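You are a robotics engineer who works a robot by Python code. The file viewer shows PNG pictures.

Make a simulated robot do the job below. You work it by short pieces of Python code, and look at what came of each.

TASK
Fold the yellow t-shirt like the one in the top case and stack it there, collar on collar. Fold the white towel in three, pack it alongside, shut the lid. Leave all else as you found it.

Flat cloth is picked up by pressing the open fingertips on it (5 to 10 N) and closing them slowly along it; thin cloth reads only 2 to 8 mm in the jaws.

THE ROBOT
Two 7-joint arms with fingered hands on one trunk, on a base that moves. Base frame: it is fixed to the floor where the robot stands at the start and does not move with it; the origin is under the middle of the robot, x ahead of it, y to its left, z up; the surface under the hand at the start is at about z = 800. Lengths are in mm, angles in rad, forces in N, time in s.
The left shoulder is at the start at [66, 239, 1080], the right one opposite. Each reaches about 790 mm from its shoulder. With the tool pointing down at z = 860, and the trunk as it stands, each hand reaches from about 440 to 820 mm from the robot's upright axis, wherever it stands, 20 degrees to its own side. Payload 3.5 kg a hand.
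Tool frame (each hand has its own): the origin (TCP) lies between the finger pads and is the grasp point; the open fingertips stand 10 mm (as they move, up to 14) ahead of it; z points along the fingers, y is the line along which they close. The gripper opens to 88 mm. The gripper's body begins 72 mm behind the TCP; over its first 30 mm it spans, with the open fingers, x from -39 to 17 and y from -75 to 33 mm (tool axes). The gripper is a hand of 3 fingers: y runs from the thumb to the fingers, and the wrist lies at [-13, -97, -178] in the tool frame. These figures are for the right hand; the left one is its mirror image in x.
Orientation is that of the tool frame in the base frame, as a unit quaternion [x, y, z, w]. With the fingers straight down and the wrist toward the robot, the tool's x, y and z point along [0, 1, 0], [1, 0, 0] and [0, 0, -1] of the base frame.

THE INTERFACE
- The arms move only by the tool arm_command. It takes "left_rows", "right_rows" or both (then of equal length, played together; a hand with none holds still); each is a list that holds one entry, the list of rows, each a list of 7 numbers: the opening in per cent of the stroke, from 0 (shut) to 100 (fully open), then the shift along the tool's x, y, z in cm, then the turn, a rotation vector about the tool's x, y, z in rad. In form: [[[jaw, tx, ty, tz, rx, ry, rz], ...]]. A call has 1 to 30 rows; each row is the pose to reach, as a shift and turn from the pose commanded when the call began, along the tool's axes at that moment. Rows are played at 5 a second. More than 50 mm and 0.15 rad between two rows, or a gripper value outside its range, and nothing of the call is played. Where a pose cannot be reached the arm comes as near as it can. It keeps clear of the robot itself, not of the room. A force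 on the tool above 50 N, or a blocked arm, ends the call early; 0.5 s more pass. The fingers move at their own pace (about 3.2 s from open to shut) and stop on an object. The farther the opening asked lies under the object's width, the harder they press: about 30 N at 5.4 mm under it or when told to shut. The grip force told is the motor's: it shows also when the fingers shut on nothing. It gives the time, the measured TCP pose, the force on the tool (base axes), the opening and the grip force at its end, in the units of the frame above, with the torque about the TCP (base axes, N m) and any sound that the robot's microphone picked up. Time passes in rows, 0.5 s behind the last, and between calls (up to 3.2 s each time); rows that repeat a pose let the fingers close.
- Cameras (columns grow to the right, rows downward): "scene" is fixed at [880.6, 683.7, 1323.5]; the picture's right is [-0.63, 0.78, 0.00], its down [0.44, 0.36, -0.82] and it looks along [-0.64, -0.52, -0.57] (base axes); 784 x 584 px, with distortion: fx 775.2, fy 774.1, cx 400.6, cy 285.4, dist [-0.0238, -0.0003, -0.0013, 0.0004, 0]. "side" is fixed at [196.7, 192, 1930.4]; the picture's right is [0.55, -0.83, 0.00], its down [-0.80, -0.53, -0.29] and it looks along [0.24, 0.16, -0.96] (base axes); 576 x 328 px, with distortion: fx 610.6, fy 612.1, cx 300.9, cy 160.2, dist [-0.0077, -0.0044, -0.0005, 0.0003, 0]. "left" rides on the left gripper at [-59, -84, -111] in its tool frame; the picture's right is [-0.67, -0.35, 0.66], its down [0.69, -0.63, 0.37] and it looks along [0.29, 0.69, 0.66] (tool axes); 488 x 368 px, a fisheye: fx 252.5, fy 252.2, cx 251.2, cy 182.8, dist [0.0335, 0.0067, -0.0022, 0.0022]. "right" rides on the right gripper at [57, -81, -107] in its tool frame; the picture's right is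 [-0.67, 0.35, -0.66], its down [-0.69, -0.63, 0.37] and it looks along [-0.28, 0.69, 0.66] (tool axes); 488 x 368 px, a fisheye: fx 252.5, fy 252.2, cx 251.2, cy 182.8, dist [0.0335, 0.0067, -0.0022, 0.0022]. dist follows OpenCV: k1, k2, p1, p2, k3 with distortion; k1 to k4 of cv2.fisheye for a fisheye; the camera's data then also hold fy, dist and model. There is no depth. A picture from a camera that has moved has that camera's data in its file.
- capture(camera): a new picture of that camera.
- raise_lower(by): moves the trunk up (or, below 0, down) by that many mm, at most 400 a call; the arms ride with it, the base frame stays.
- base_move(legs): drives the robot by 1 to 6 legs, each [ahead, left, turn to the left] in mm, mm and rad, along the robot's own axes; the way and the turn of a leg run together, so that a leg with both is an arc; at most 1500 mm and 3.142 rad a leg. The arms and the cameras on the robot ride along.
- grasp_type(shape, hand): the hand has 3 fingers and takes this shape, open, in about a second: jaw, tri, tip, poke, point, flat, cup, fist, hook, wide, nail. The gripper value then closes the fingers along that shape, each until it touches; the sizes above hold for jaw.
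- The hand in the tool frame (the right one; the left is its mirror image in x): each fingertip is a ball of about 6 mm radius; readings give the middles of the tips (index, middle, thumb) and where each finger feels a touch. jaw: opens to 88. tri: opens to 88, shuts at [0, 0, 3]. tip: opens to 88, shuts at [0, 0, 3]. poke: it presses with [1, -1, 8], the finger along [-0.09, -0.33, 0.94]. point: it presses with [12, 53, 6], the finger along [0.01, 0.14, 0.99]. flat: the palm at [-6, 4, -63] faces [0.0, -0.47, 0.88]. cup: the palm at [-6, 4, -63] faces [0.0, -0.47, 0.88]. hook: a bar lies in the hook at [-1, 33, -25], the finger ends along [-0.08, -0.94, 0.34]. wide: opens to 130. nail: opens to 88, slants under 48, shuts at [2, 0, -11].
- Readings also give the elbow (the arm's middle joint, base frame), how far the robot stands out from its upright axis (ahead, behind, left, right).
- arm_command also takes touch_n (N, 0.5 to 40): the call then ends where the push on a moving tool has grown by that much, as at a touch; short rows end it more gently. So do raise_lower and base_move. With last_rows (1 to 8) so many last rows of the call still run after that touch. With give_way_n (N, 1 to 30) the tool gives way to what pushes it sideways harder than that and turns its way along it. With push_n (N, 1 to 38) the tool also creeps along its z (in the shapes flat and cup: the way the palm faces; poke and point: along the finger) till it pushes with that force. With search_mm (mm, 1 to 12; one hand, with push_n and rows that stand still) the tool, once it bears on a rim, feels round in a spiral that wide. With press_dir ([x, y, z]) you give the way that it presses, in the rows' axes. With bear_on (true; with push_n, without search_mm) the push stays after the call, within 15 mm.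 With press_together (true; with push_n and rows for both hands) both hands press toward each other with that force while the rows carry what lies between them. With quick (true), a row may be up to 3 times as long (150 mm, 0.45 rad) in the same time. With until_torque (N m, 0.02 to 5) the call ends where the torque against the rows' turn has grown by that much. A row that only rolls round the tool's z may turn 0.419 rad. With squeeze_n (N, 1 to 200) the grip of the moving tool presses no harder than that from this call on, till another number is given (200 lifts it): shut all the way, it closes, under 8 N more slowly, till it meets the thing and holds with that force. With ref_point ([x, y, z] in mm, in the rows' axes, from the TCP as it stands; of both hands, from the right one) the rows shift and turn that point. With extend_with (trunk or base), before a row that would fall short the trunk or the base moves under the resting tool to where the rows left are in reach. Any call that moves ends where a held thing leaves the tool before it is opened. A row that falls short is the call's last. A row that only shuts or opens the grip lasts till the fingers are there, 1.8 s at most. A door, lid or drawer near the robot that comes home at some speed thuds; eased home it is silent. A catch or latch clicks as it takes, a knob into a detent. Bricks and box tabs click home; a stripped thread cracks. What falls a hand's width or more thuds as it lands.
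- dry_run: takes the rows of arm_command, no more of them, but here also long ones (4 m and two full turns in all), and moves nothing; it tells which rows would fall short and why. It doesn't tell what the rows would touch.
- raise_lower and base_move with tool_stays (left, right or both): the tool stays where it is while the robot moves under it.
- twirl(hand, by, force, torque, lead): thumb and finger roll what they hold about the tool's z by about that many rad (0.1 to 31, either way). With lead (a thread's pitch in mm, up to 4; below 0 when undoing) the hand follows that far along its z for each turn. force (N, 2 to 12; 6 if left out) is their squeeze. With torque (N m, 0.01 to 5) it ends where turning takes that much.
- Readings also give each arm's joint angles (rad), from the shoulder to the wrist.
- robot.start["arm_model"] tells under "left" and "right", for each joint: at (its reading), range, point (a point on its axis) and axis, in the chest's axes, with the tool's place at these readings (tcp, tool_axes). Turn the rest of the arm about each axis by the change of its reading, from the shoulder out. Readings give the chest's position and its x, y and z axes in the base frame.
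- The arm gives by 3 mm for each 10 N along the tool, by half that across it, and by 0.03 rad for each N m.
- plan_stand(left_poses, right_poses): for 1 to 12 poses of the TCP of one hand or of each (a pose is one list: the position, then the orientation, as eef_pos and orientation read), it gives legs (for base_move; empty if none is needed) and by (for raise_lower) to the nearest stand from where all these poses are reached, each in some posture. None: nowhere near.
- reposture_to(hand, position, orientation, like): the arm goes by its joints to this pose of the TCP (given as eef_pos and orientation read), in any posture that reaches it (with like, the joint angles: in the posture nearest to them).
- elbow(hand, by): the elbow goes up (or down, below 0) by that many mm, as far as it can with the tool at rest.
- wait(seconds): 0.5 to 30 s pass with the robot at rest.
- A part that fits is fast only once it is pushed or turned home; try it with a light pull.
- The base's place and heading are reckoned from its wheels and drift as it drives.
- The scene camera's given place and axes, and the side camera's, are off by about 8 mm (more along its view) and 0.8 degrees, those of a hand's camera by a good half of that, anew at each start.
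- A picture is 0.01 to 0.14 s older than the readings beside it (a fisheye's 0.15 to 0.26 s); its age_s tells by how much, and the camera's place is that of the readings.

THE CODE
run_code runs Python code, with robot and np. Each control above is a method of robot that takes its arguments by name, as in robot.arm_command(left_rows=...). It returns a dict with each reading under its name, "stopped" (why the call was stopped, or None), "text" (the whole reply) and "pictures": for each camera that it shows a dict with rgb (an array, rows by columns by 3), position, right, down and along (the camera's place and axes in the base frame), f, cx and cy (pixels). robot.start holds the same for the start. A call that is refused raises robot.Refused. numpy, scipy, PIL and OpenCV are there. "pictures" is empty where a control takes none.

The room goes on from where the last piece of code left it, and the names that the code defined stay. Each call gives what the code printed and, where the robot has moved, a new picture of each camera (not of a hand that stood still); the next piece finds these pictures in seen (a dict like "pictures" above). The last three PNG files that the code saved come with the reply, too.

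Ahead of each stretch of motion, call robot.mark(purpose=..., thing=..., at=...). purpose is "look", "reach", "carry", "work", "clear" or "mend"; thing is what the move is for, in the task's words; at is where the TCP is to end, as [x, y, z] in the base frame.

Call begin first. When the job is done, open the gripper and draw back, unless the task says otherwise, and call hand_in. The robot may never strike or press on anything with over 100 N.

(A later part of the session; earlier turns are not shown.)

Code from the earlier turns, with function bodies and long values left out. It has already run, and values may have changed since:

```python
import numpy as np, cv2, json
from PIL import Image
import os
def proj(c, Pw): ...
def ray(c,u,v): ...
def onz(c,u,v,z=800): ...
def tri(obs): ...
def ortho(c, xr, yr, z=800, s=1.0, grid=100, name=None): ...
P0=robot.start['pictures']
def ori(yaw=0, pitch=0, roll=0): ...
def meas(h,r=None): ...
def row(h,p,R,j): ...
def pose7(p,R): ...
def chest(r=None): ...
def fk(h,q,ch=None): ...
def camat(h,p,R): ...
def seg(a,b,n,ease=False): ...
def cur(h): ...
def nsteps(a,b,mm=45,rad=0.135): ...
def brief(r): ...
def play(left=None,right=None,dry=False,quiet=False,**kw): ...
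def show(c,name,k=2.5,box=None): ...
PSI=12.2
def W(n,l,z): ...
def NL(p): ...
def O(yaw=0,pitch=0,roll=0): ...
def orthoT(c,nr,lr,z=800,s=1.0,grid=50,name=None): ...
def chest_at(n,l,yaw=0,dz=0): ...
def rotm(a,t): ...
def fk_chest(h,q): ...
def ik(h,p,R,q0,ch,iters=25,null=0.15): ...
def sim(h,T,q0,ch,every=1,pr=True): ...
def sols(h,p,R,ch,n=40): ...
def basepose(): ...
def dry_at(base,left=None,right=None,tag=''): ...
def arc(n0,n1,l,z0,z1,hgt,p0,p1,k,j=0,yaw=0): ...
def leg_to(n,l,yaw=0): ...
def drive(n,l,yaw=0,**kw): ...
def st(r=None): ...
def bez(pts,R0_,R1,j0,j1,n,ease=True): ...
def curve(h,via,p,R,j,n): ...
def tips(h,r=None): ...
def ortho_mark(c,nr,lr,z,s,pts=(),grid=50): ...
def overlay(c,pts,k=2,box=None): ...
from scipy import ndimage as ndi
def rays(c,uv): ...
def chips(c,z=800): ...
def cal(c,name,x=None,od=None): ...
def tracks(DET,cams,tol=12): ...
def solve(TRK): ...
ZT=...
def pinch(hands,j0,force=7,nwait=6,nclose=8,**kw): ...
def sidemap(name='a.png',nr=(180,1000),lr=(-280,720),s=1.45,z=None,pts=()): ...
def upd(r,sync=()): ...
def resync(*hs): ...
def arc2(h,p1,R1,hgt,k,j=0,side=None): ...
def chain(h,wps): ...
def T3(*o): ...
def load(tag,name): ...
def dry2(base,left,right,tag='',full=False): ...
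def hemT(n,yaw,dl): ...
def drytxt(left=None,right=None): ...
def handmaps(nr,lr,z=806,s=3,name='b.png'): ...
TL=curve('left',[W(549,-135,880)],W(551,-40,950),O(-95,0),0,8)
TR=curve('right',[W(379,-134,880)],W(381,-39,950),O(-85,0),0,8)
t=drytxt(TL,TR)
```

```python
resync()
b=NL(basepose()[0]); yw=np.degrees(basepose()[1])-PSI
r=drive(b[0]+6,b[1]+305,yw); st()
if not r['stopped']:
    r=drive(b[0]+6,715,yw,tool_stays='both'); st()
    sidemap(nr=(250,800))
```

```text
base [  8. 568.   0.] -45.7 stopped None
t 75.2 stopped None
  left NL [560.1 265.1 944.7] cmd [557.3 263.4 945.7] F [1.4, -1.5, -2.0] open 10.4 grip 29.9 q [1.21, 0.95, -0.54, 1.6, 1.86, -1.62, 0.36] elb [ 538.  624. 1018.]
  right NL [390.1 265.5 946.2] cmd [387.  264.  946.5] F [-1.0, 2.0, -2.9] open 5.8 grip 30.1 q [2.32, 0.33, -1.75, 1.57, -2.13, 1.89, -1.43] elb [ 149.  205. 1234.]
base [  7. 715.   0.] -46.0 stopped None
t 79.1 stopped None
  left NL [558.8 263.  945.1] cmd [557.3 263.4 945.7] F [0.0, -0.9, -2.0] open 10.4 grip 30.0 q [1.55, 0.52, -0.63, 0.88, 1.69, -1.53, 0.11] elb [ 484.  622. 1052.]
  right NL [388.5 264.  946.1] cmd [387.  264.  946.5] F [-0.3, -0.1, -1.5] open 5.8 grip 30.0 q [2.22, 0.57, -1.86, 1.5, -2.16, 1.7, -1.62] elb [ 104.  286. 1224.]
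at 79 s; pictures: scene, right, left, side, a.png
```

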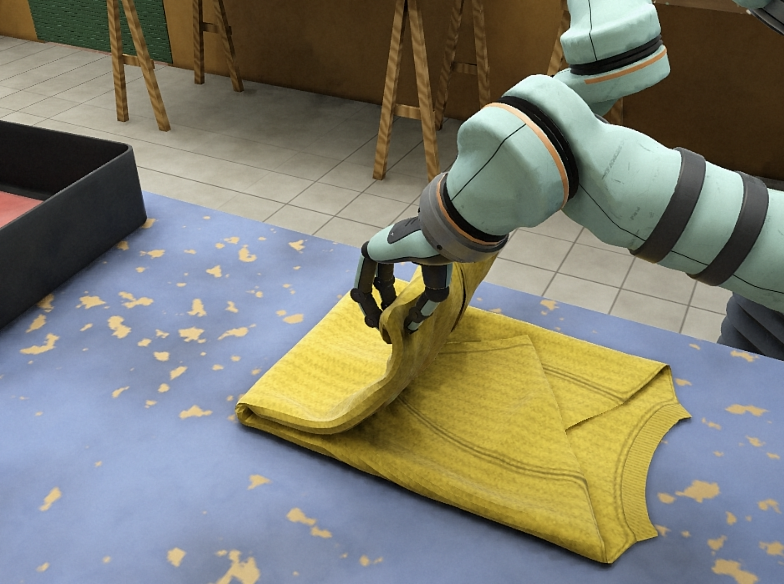

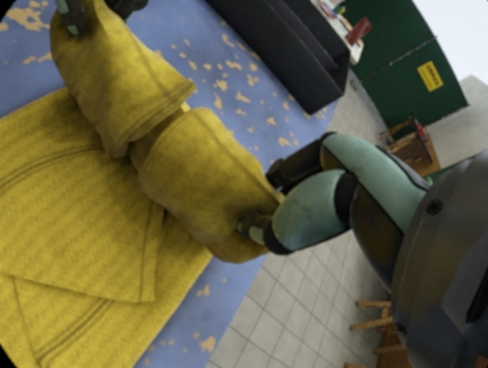

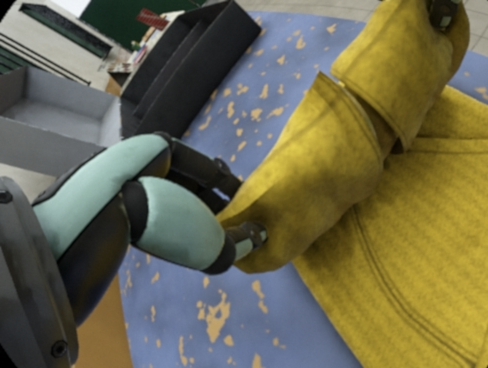

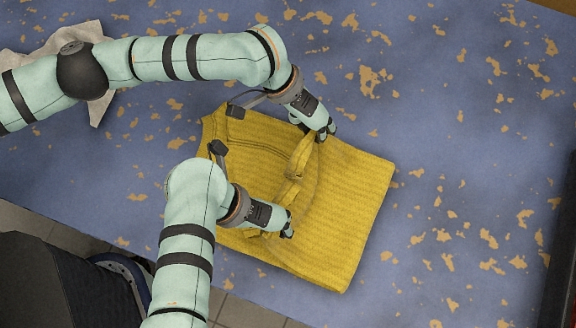

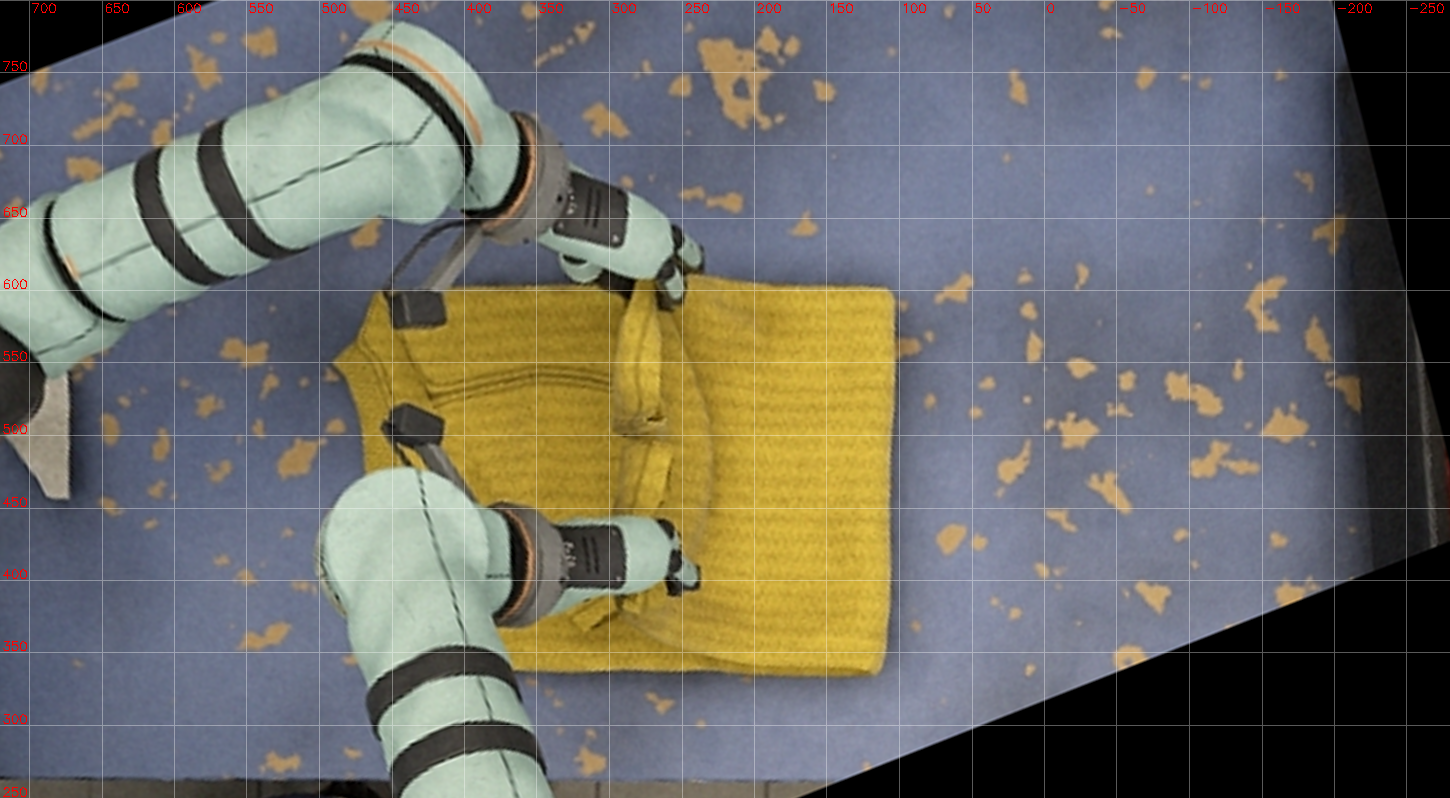

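```python
MNR=(240,1050); MLR=(-900,1150)
def chipimg(c):
    im=orthoT(c,MNR,MLR,ZT,0.5,0).astype(np.float32); R_,G_,B_=im[...,0],im[...,1],im[...,2]
    s=(R_-B_)/(R_+B_+1); blue=(s<-0.06)&(B_>45)&(G_>R_)&(B_>G_*1.08)
    tab=ndi.binary_closing(blue,iterations=7); tab=ndi.binary_erosion(tab,iterations=3)
    hp=s-ndi.median_filter(s[::4,::4],15).repeat(4,0).repeat(4,1)[:s.shape[0],:s.shape[1]]
    return np.clip((s+0.12)/0.2,0,1)*tab,tab
MAP=np.zeros((405,1025),np.float32); MW=np.zeros_like(MAP)
def addmap(c):
    global MAP,MW
    a,m=chipimg(c); MAP+=a; MW+=m
for tag in sorted({f[:3] for f in os.listdir('pics') if f.endswith('side.png')})[::5]: addmap(load(tag,'side'))
addmap(cal(seen['side'],'side')); addmap(cal(seen['scene'],'scene')); addmap(cal(P0['scene'],'scene'))
def drift(c,maxd=450):
    a,m=chipimg(c); M=MAP/np.maximum(MW,1); V=MW>0
    nn,ll=np.meshgrid(MNR[1]-2*np.arange(a.shape[0]),MLR[1]-2*np.arange(a.shape[1]),indexing='ij'); cp=NL(c['position'])
    m=m&(np.hypot(nn-cp[0],ll-cp[1])<maxd)&V
    if (a*m).sum()<30: return None
    a=cv2.GaussianBlur(a.astype(np.float32),(0,0),1.0); M=cv2.GaussianBlur(M.astype(np.float32),(0,0),1.0)
    best=(-1,0,0); A=a[m]-a[m].mean(); ii,jj=np.nonzero(m)
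    for di in np.arange(-12,12.1,1):
        for dj in np.arange(-12,12.1,1):
            B=M[np.clip(ii+int(di),0,404),np.clip(jj+int(dj),0,1024)]; B=B-B.mean(); s=(A*B).sum()/np.sqrt((A*A).sum()*(B*B).sum()+1e-9)
            if s>best[0]: best=(s,di,dj)
    return dict(score=round(float(best[0]),2),true_minus_told_n=-2*best[1],l=-2*best[2],npx=int(m.sum()))
for h in('left','right'): print(h,drift(cal(seen[h],h)))
Image.fromarray((255*MAP/np.maximum(MW,1)*0.7+60*(MW>0)).astype(np.uint8)).save('a.png')
TL=curve('left',[W(558,360,875)],W(556,410,833),O(-95,20),0,9); TR=curve('right',[W(387,360,875)],W(386,410,833),O(-85,20),0,9)
print(drytxt(TL+seg(TL[-1],(W(556,480,835),O(-95,5),45),3),TR+seg(TR[-1],(W(386,480,835),O(-85,5),45),3)))
```

```text
left {'score': 0.93, 'true_minus_told_n': np.float64(-2.0), 'l': np.float64(4.0), 'npx': 21622}
right {'score': 0.94, 'true_minus_told_n': np.float64(-2.0), 'l': np.float64(2.0), 'npx': 13949}
every row is in reach
at 79 s; pictures: scene, side, a.png
```

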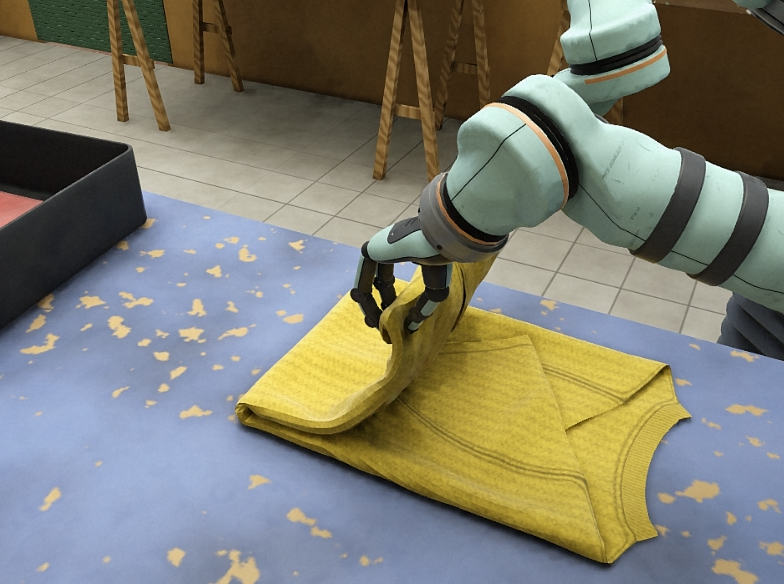

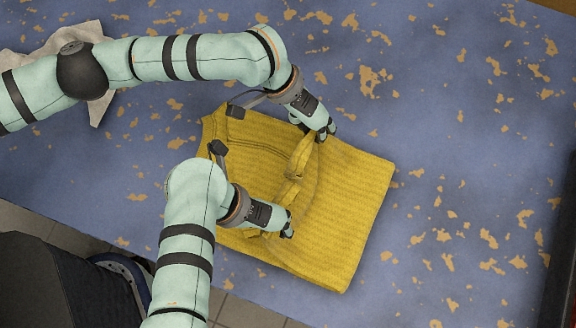

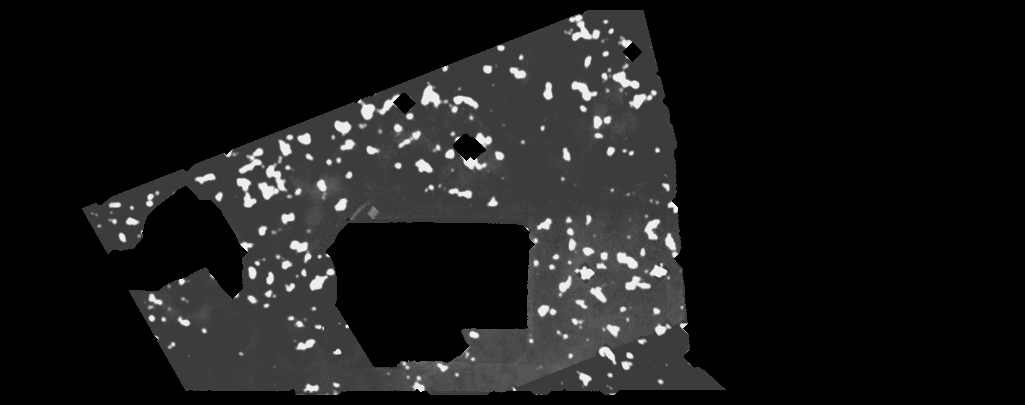

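```python
TL=curve('left',[W(558,360,875)],W(557,409,833),O(-95,22),0,9); TR=curve('right',[W(388,360,875)],W(387,409,833),O(-85,22),0,9)
t=drytxt(TL,TR); print(t)
if 'short' not in t:
    r=play(TL,TR,quiet=True); st(); sidemap(nr=(250,700),lr=(50,650),s=2.2)
    show(robot.capture(camera='scene')['pictures']['scene'],'c.png',2.6,(230,230,784,584))
```

```text
right hand would fall short: row 9 (row 9: the arm would meet the robot's body; short by 7.0 mm and 0.017 rad; the last pose is in reach with the trunk moved by -50.0 mm; with extend_with the robot looks for a place from which the rows are
at 79 s; pictures: scene, side
```

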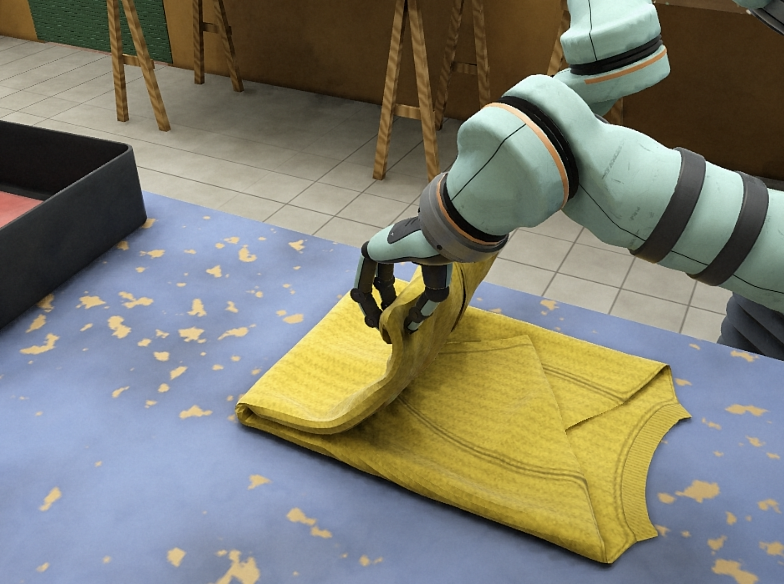

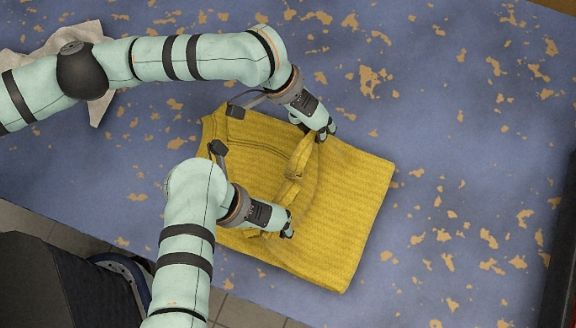

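```python
TL=curve('left',[W(558,360,875)],W(557,409,833),O(-95,15),0,9); TR=curve('right',[W(388,360,875)],W(387,409,833),O(-85,15),0,9)
t=drytxt(TL,TR); print(t)
if 'short' not in t:
    r=play(TL,TR,quiet=True); st(); sidemap(nr=(250,700),lr=(50,650),s=2.2)
    show(robot.capture(camera='scene')['pictures']['scene'],'c.png',2.6,(230,230,784,584))
```

```text
every row is in reach
t 81.7 stopped None
  left NL [559.2 410.7 833.6] cmd [557. 409. 833.] F [0.6, -1.0, -1.4] open 10.4 grip 30.0 q [0.82, 0.86, -0.41, 1.66, 1.6, -1.13, -0.02] elb [507. 819. 925.]
  right NL [389.2 409.9 833.5] cmd [387. 409. 833.] F [-1.4, 0.1, -0.2] open 5.6 grip 29.9 q [2.14, 0.07, -1.91, 1.51, -2.45, 2.0, -1.24] elb [ 194.  387. 1152.]
at 82 s; pictures: scene, right, left, side, a.png, c.png
```

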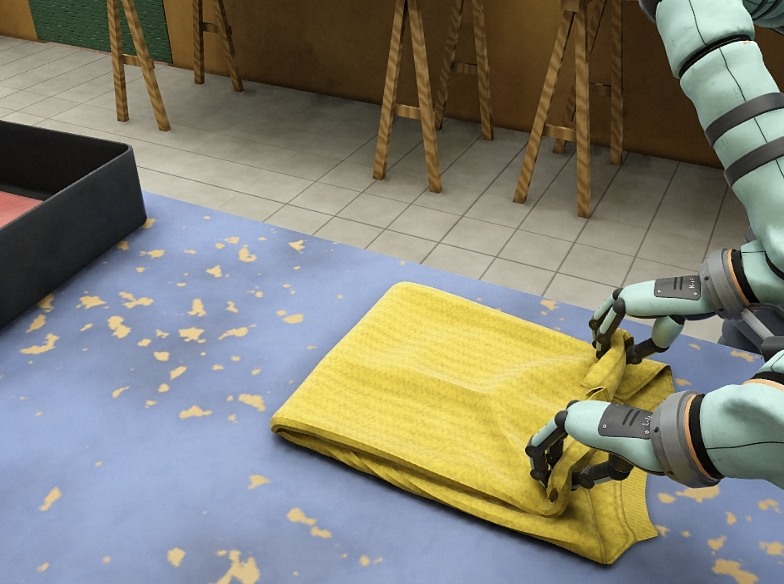

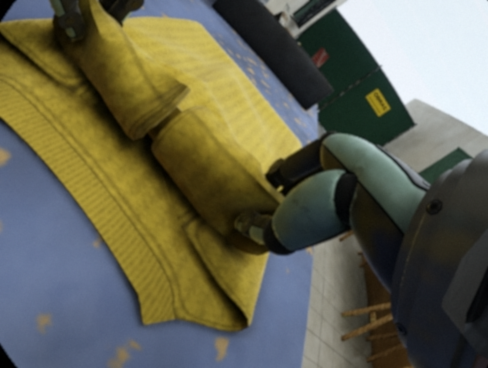

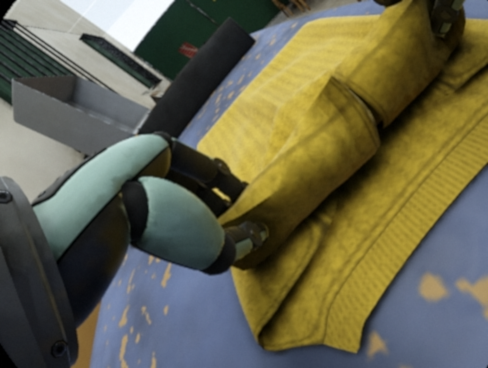

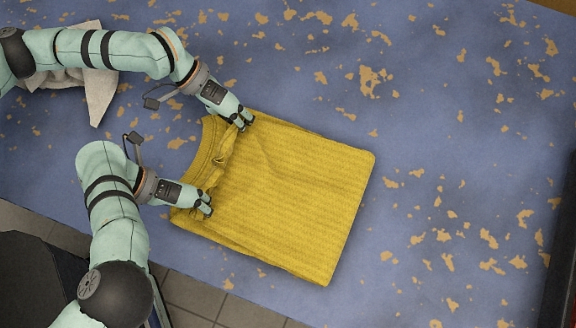

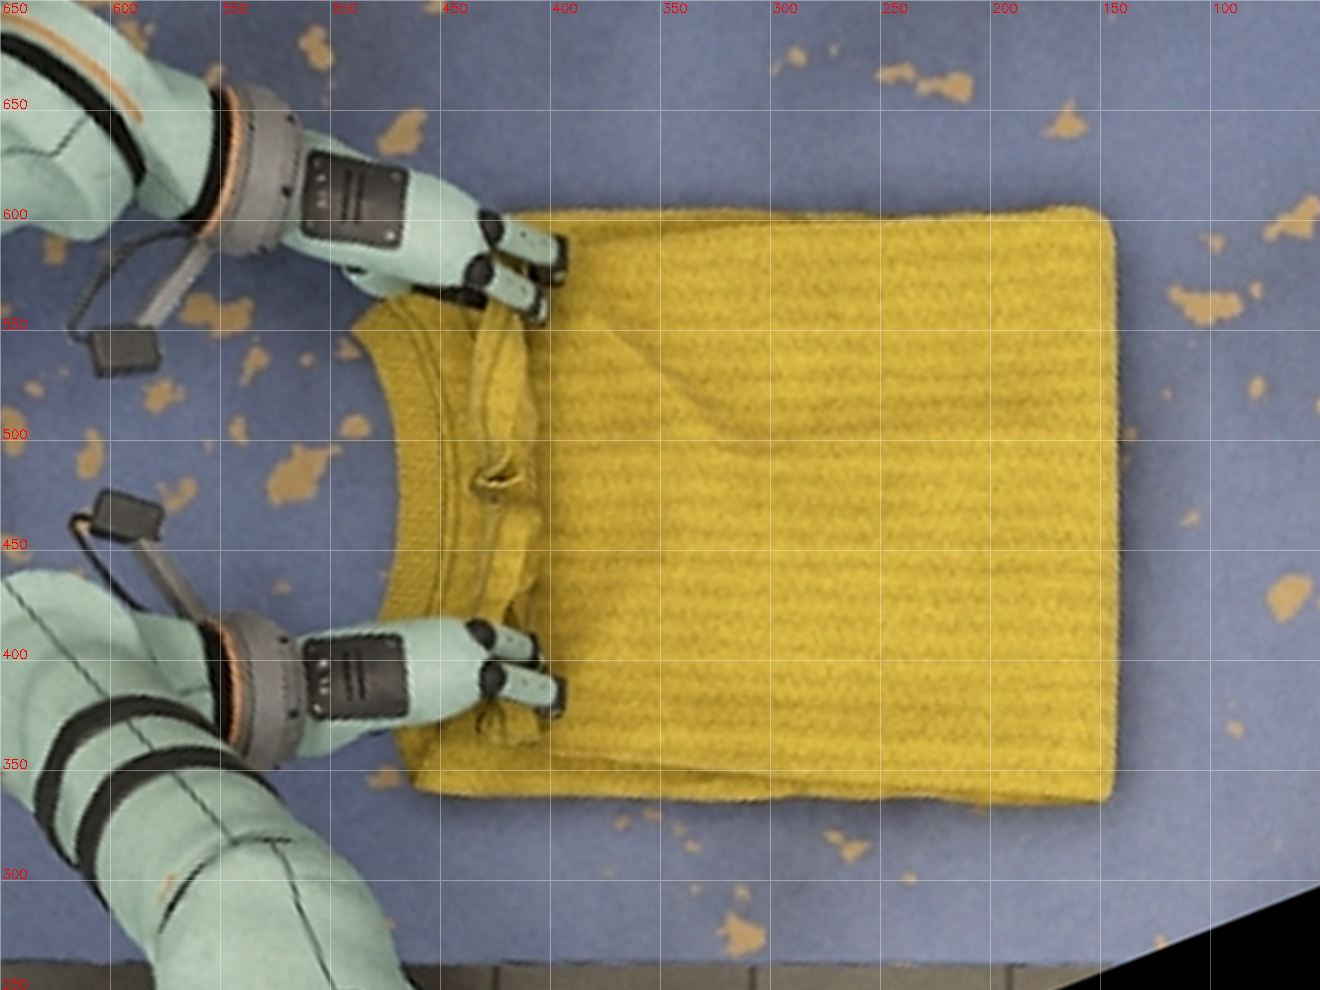

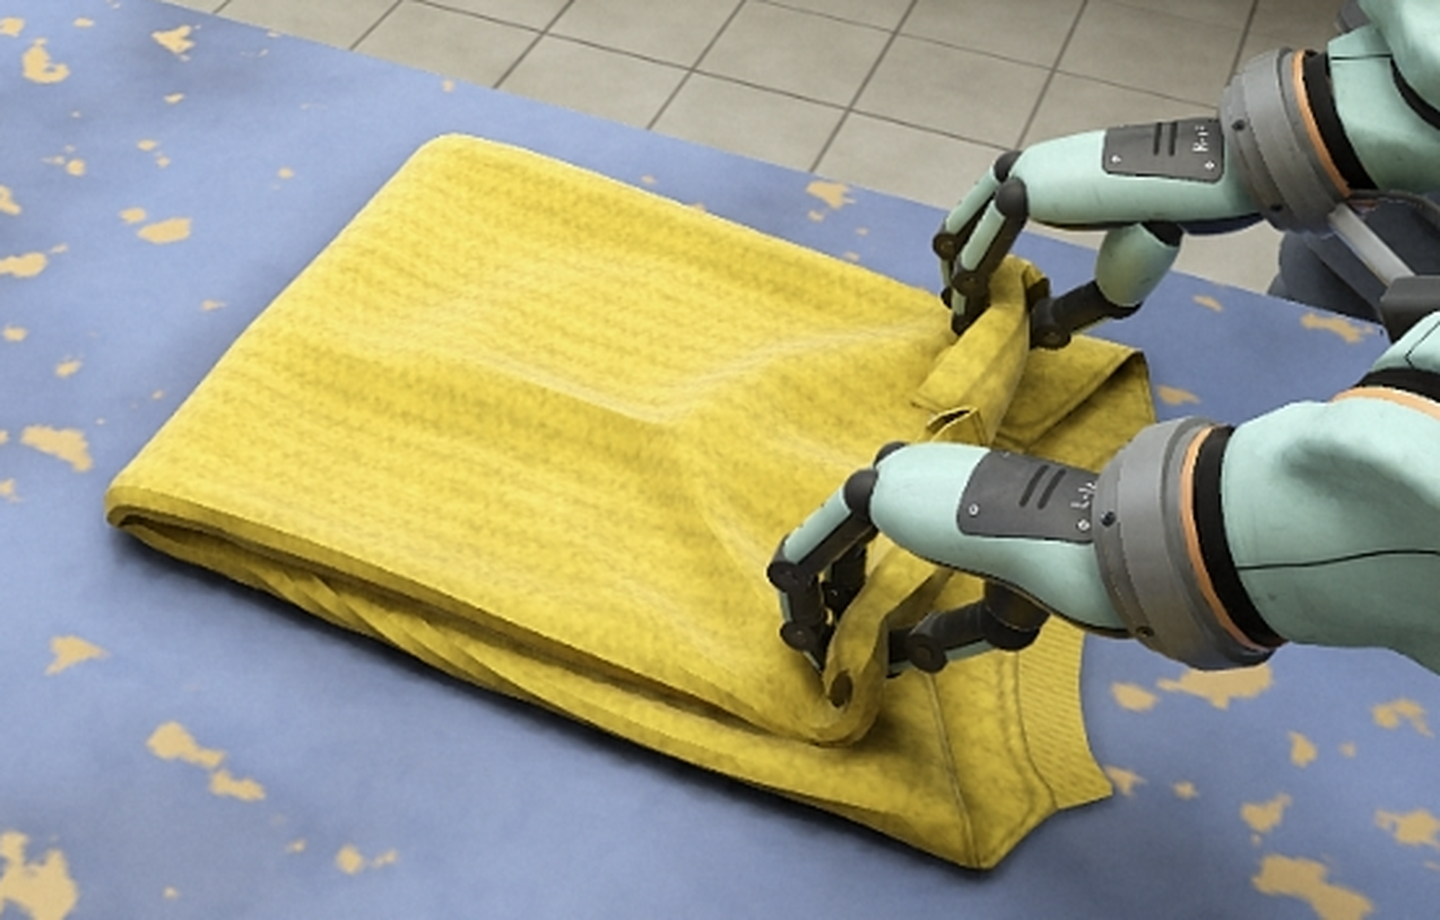

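```python
resync()
TL=chain('left',[(W(559,424,832),O(-95,2),45,5),(W(560,440,830),O(-95,-5),50,1),(W(562,492,829),O(-95,-5),54,4),(W(564,485,850),O(-95,3),57,2)])
TR=chain('right',[(W(389,424,832),O(-85,2),45,5),(W(388,440,830),O(-85,-5),50,1),(W(386,492,829),O(-85,-5),54,4),(W(384,480,850),O(-85,0),57,2)])
t=drytxt(TL,TR); print(t)
if 'short' not in t:
    robot.mark(purpose='work',thing='yellow t-shirt: let go and smooth the hem',at=W(562,492,829).tolist())
    r=play(TL,TR,quiet=True); st(); sidemap(nr=(250,700),lr=(50,650),s=2.2); handmaps((310,630),(340,560),808)
    show(robot.capture(camera='scene')['pictures']['scene'],'c.png',2.6,(230,230,784,584))
```

```text
every row is in reach
t 84.5 stopped None
  left NL [565.  485.4 850.1] cmd [564. 485. 850.] F [-0.1, -1.3, -2.0] open 49.8 grip 0.1 q [0.81, 1.09, -0.43, 1.8, 1.75, -1.32, 0.15] elb [525. 866. 972.]
  right NL [384.6 480.9 850.8] cmd [384. 480. 850.] F [-1.7, 0.9, -2.7] open 49.6 grip 0.1 q [2.12, 0.1, -1.71, 1.54, -2.33, 1.97, -1.25] elb [ 190.  379. 1155.]
at 85 s; pictures: scene, right, left, side, a.png, b.png, c.png
```

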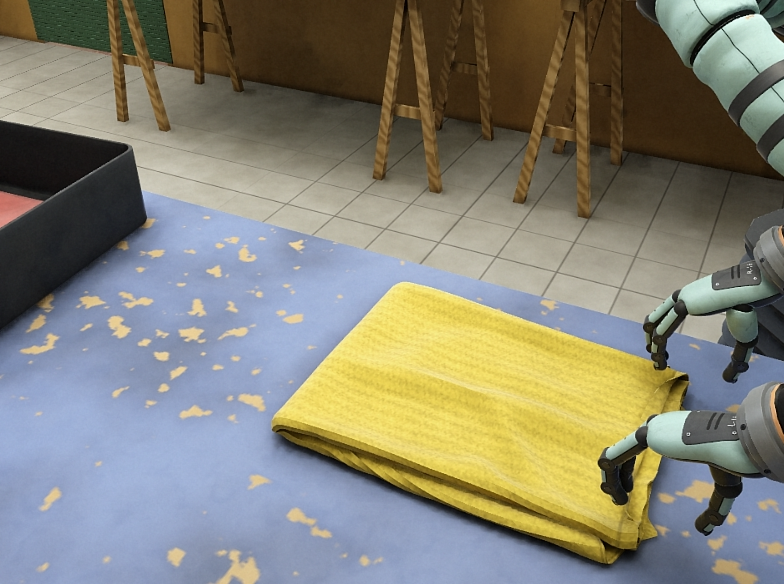

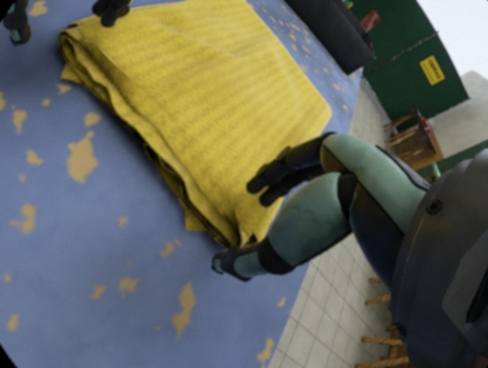

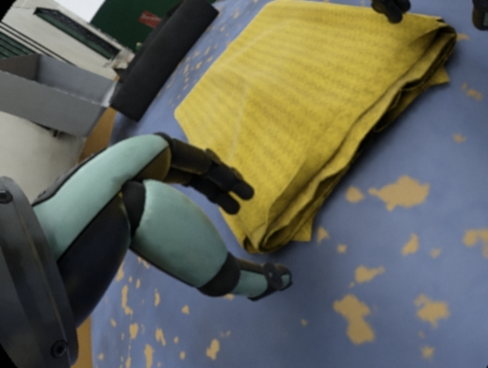

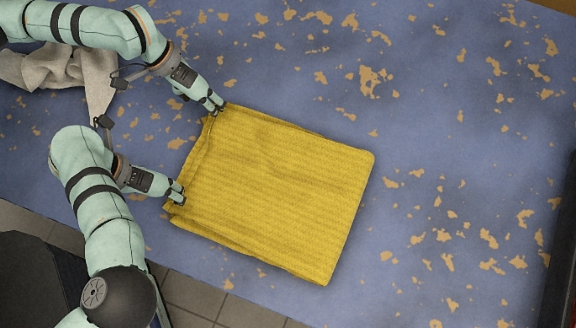

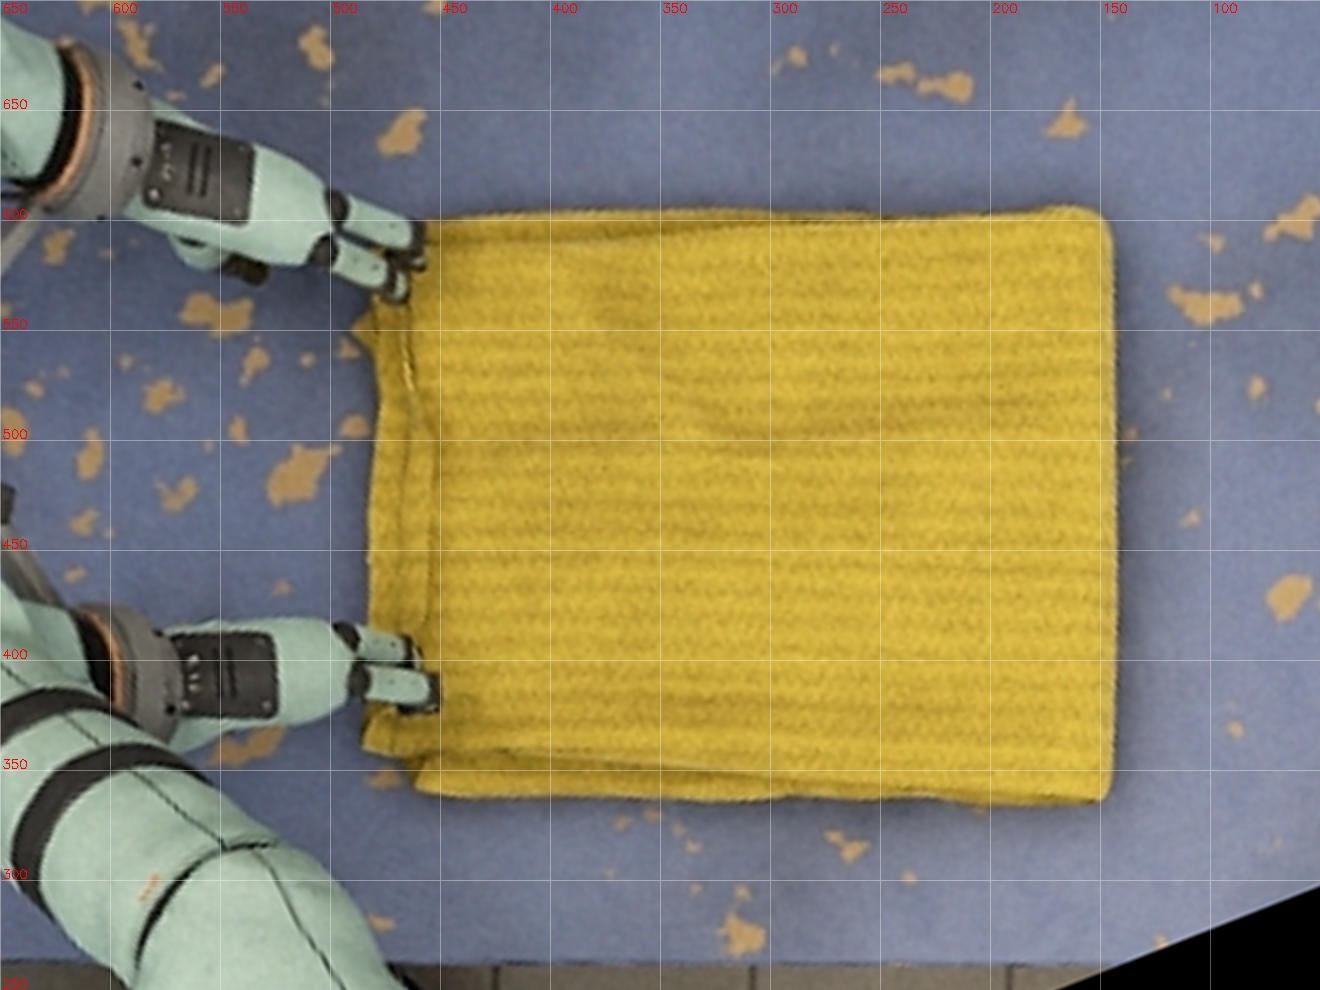

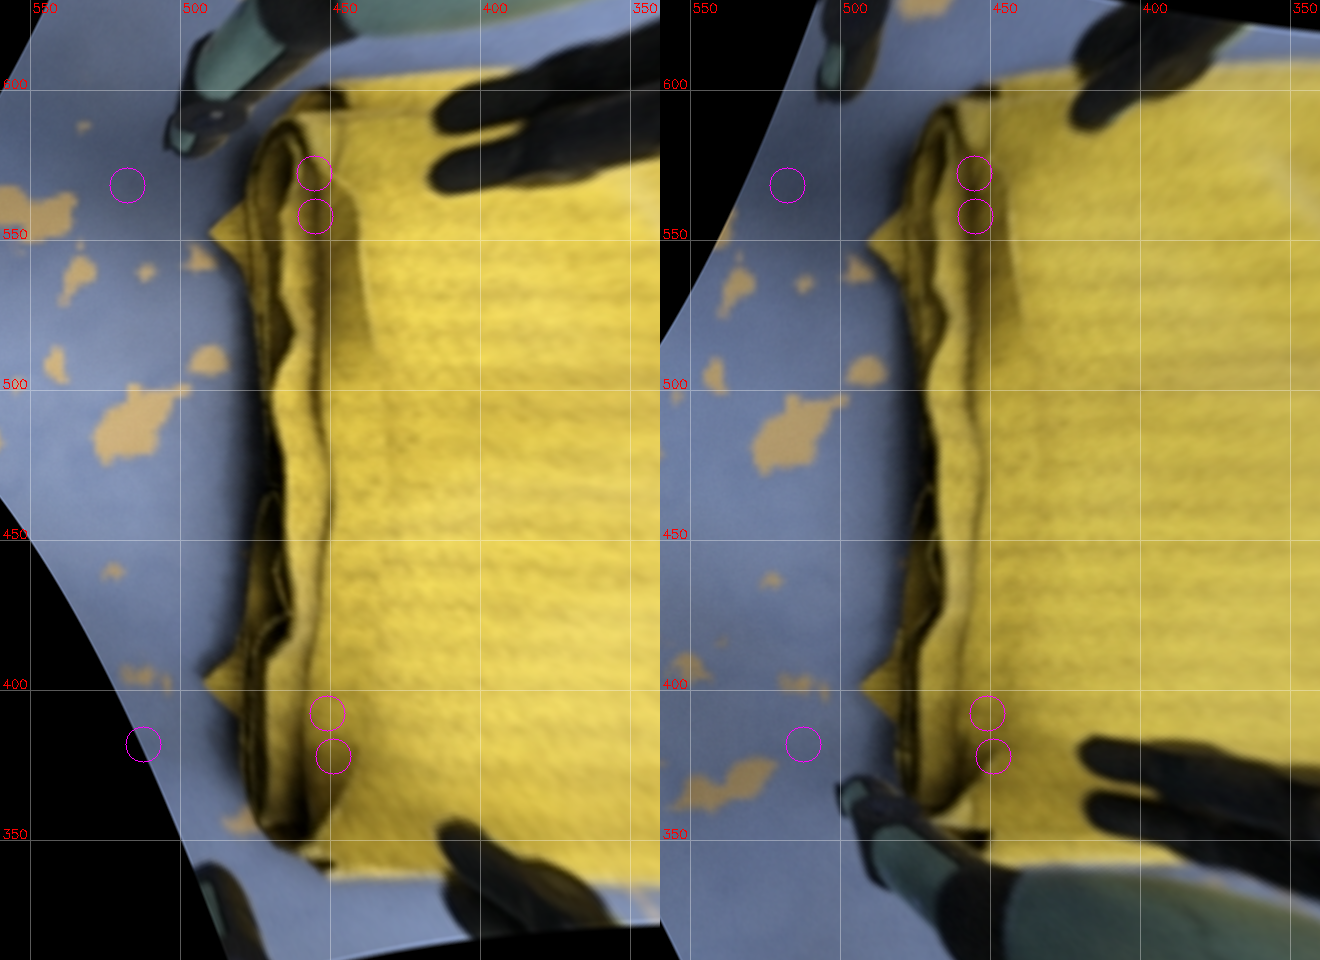

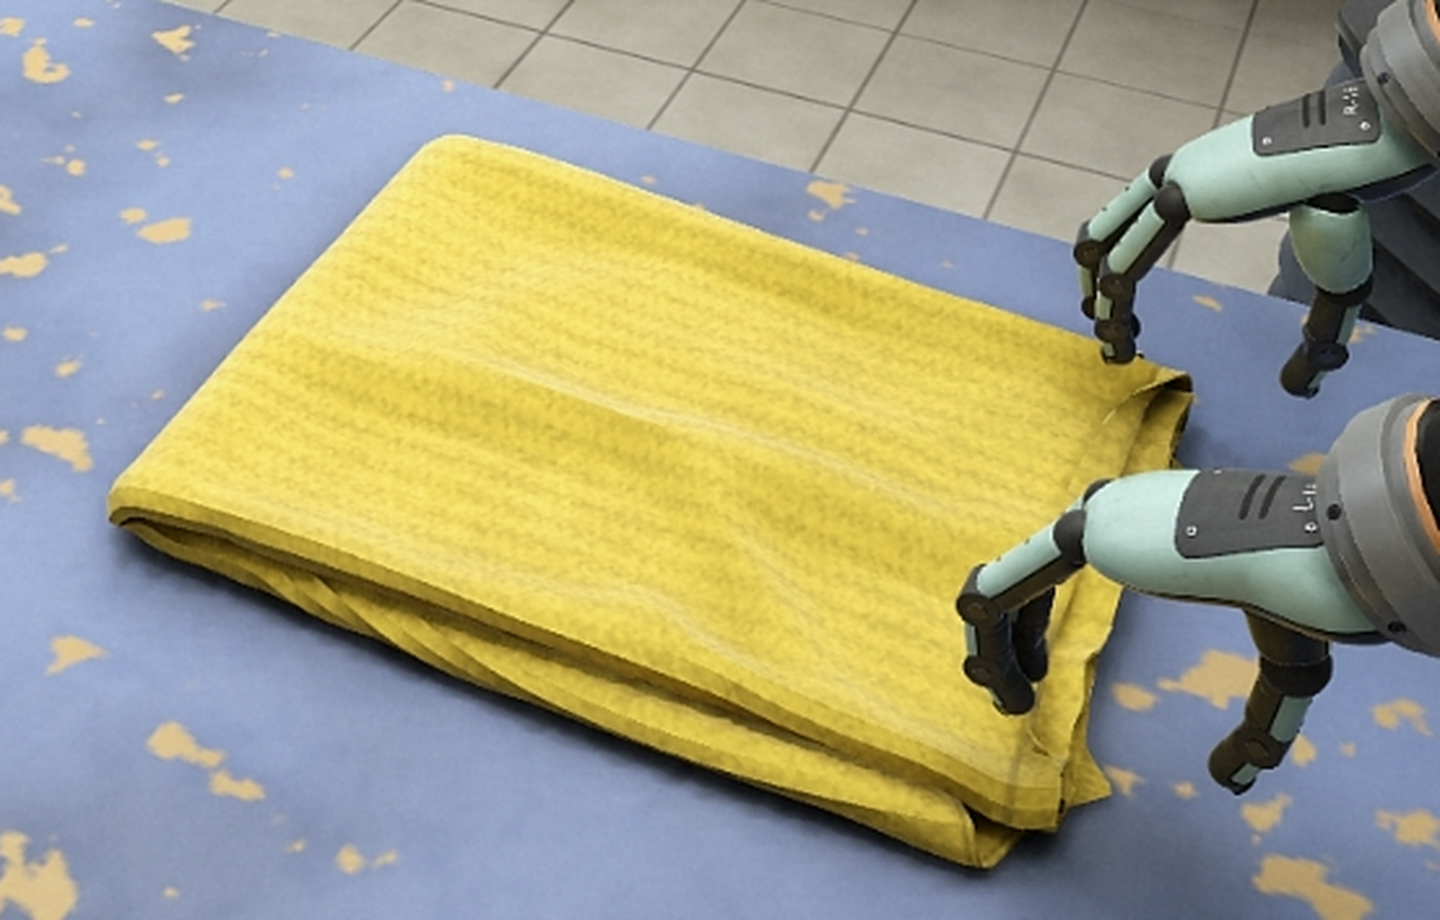

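```python
resync()
TL=curve('left',[W(569,456,848)],W(568,454,823),O(-95,6),68,5); TR=curve('right',[W(381,457,848)],W(381,456,823),O(-85,6),68,5)
t=drytxt(TL+[(W(568,454,808),O(-95,6),68)],TR+[(W(381,456,808),O(-85,6),68)]); print(t)
if 'short' not in t:
    robot.mark(purpose='reach',thing='folded yellow t-shirt: shoulders',at=W(568,454,813).tolist())
    r=play(TL,TR,quiet=True); st()
    r=pinch(['left','right'],68,force=8,nwait=7,nclose=10); print(r['left_fingertips'],r['right_fingertips'])
    show(robot.capture(camera='scene')['pictures']['scene'],'c.png',2.6,(230,230,784,584))
    show(robot.capture(camera='left')['pictures']['left'],'a.png',3,(100,0,488,368)); show(robot.capture(camera='right')['pictures']['right'],'b.png',3,(0,0,388,368))
```

```text
every row is in reach
t 86.1 stopped None
  left NL [567.2 453.8 823.4] cmd [568. 454. 823.] F [0.3, -0.2, 0.0] open 60.2 grip 0.1 q [0.82, 0.98, -0.46, 1.7, 1.66, -1.25, 0.07] elb [518. 842. 948.]
  right NL [380.4 455.6 822.8] cmd [381. 456. 823.] F [-1.4, 0.0, 0.2] open 61.2 grip 0.0 q [2.1, 0.07, -1.81, 1.54, -2.39, 1.96, -1.2] elb [ 194.  384. 1143.]
t 94.9 stopped None
  left NL [566.1 451.9 813.9] cmd [566.1 451.9 813.9] F [-1.3, -1.5, 9.6] open 8.8 grip 30.1 q [0.81, 0.96, -0.46, 1.68, 1.65, -1.22, 0.04] elb [515. 840. 941.]
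  right NL [381.4 455.  814.2] cmd [381.4 455.  814.2] F [0.6, 0.5, 8.6] open 10.6 grip 30.0 q [2.08, 0.05, -1.83, 1.52, -2.39, 1.95, -1.19] elb [ 196.  385. 1136.]
   left_mean force [-0.21, -0.67, 7.12]
   right_mean force [-1.05, 0.03, 7.13]
[[-4.6, 10.1, 1.8], [9.0, 10.1, 1.7], [-0.9, -3.5, 0.3]] [[4.4, 10.2, 1.6], [-7.7, 11.1, 2.4], [0.8, -3.5, -0.9]]
at 96 s; pictures: scene, right, left, side, c.png, a.png, b.png
```

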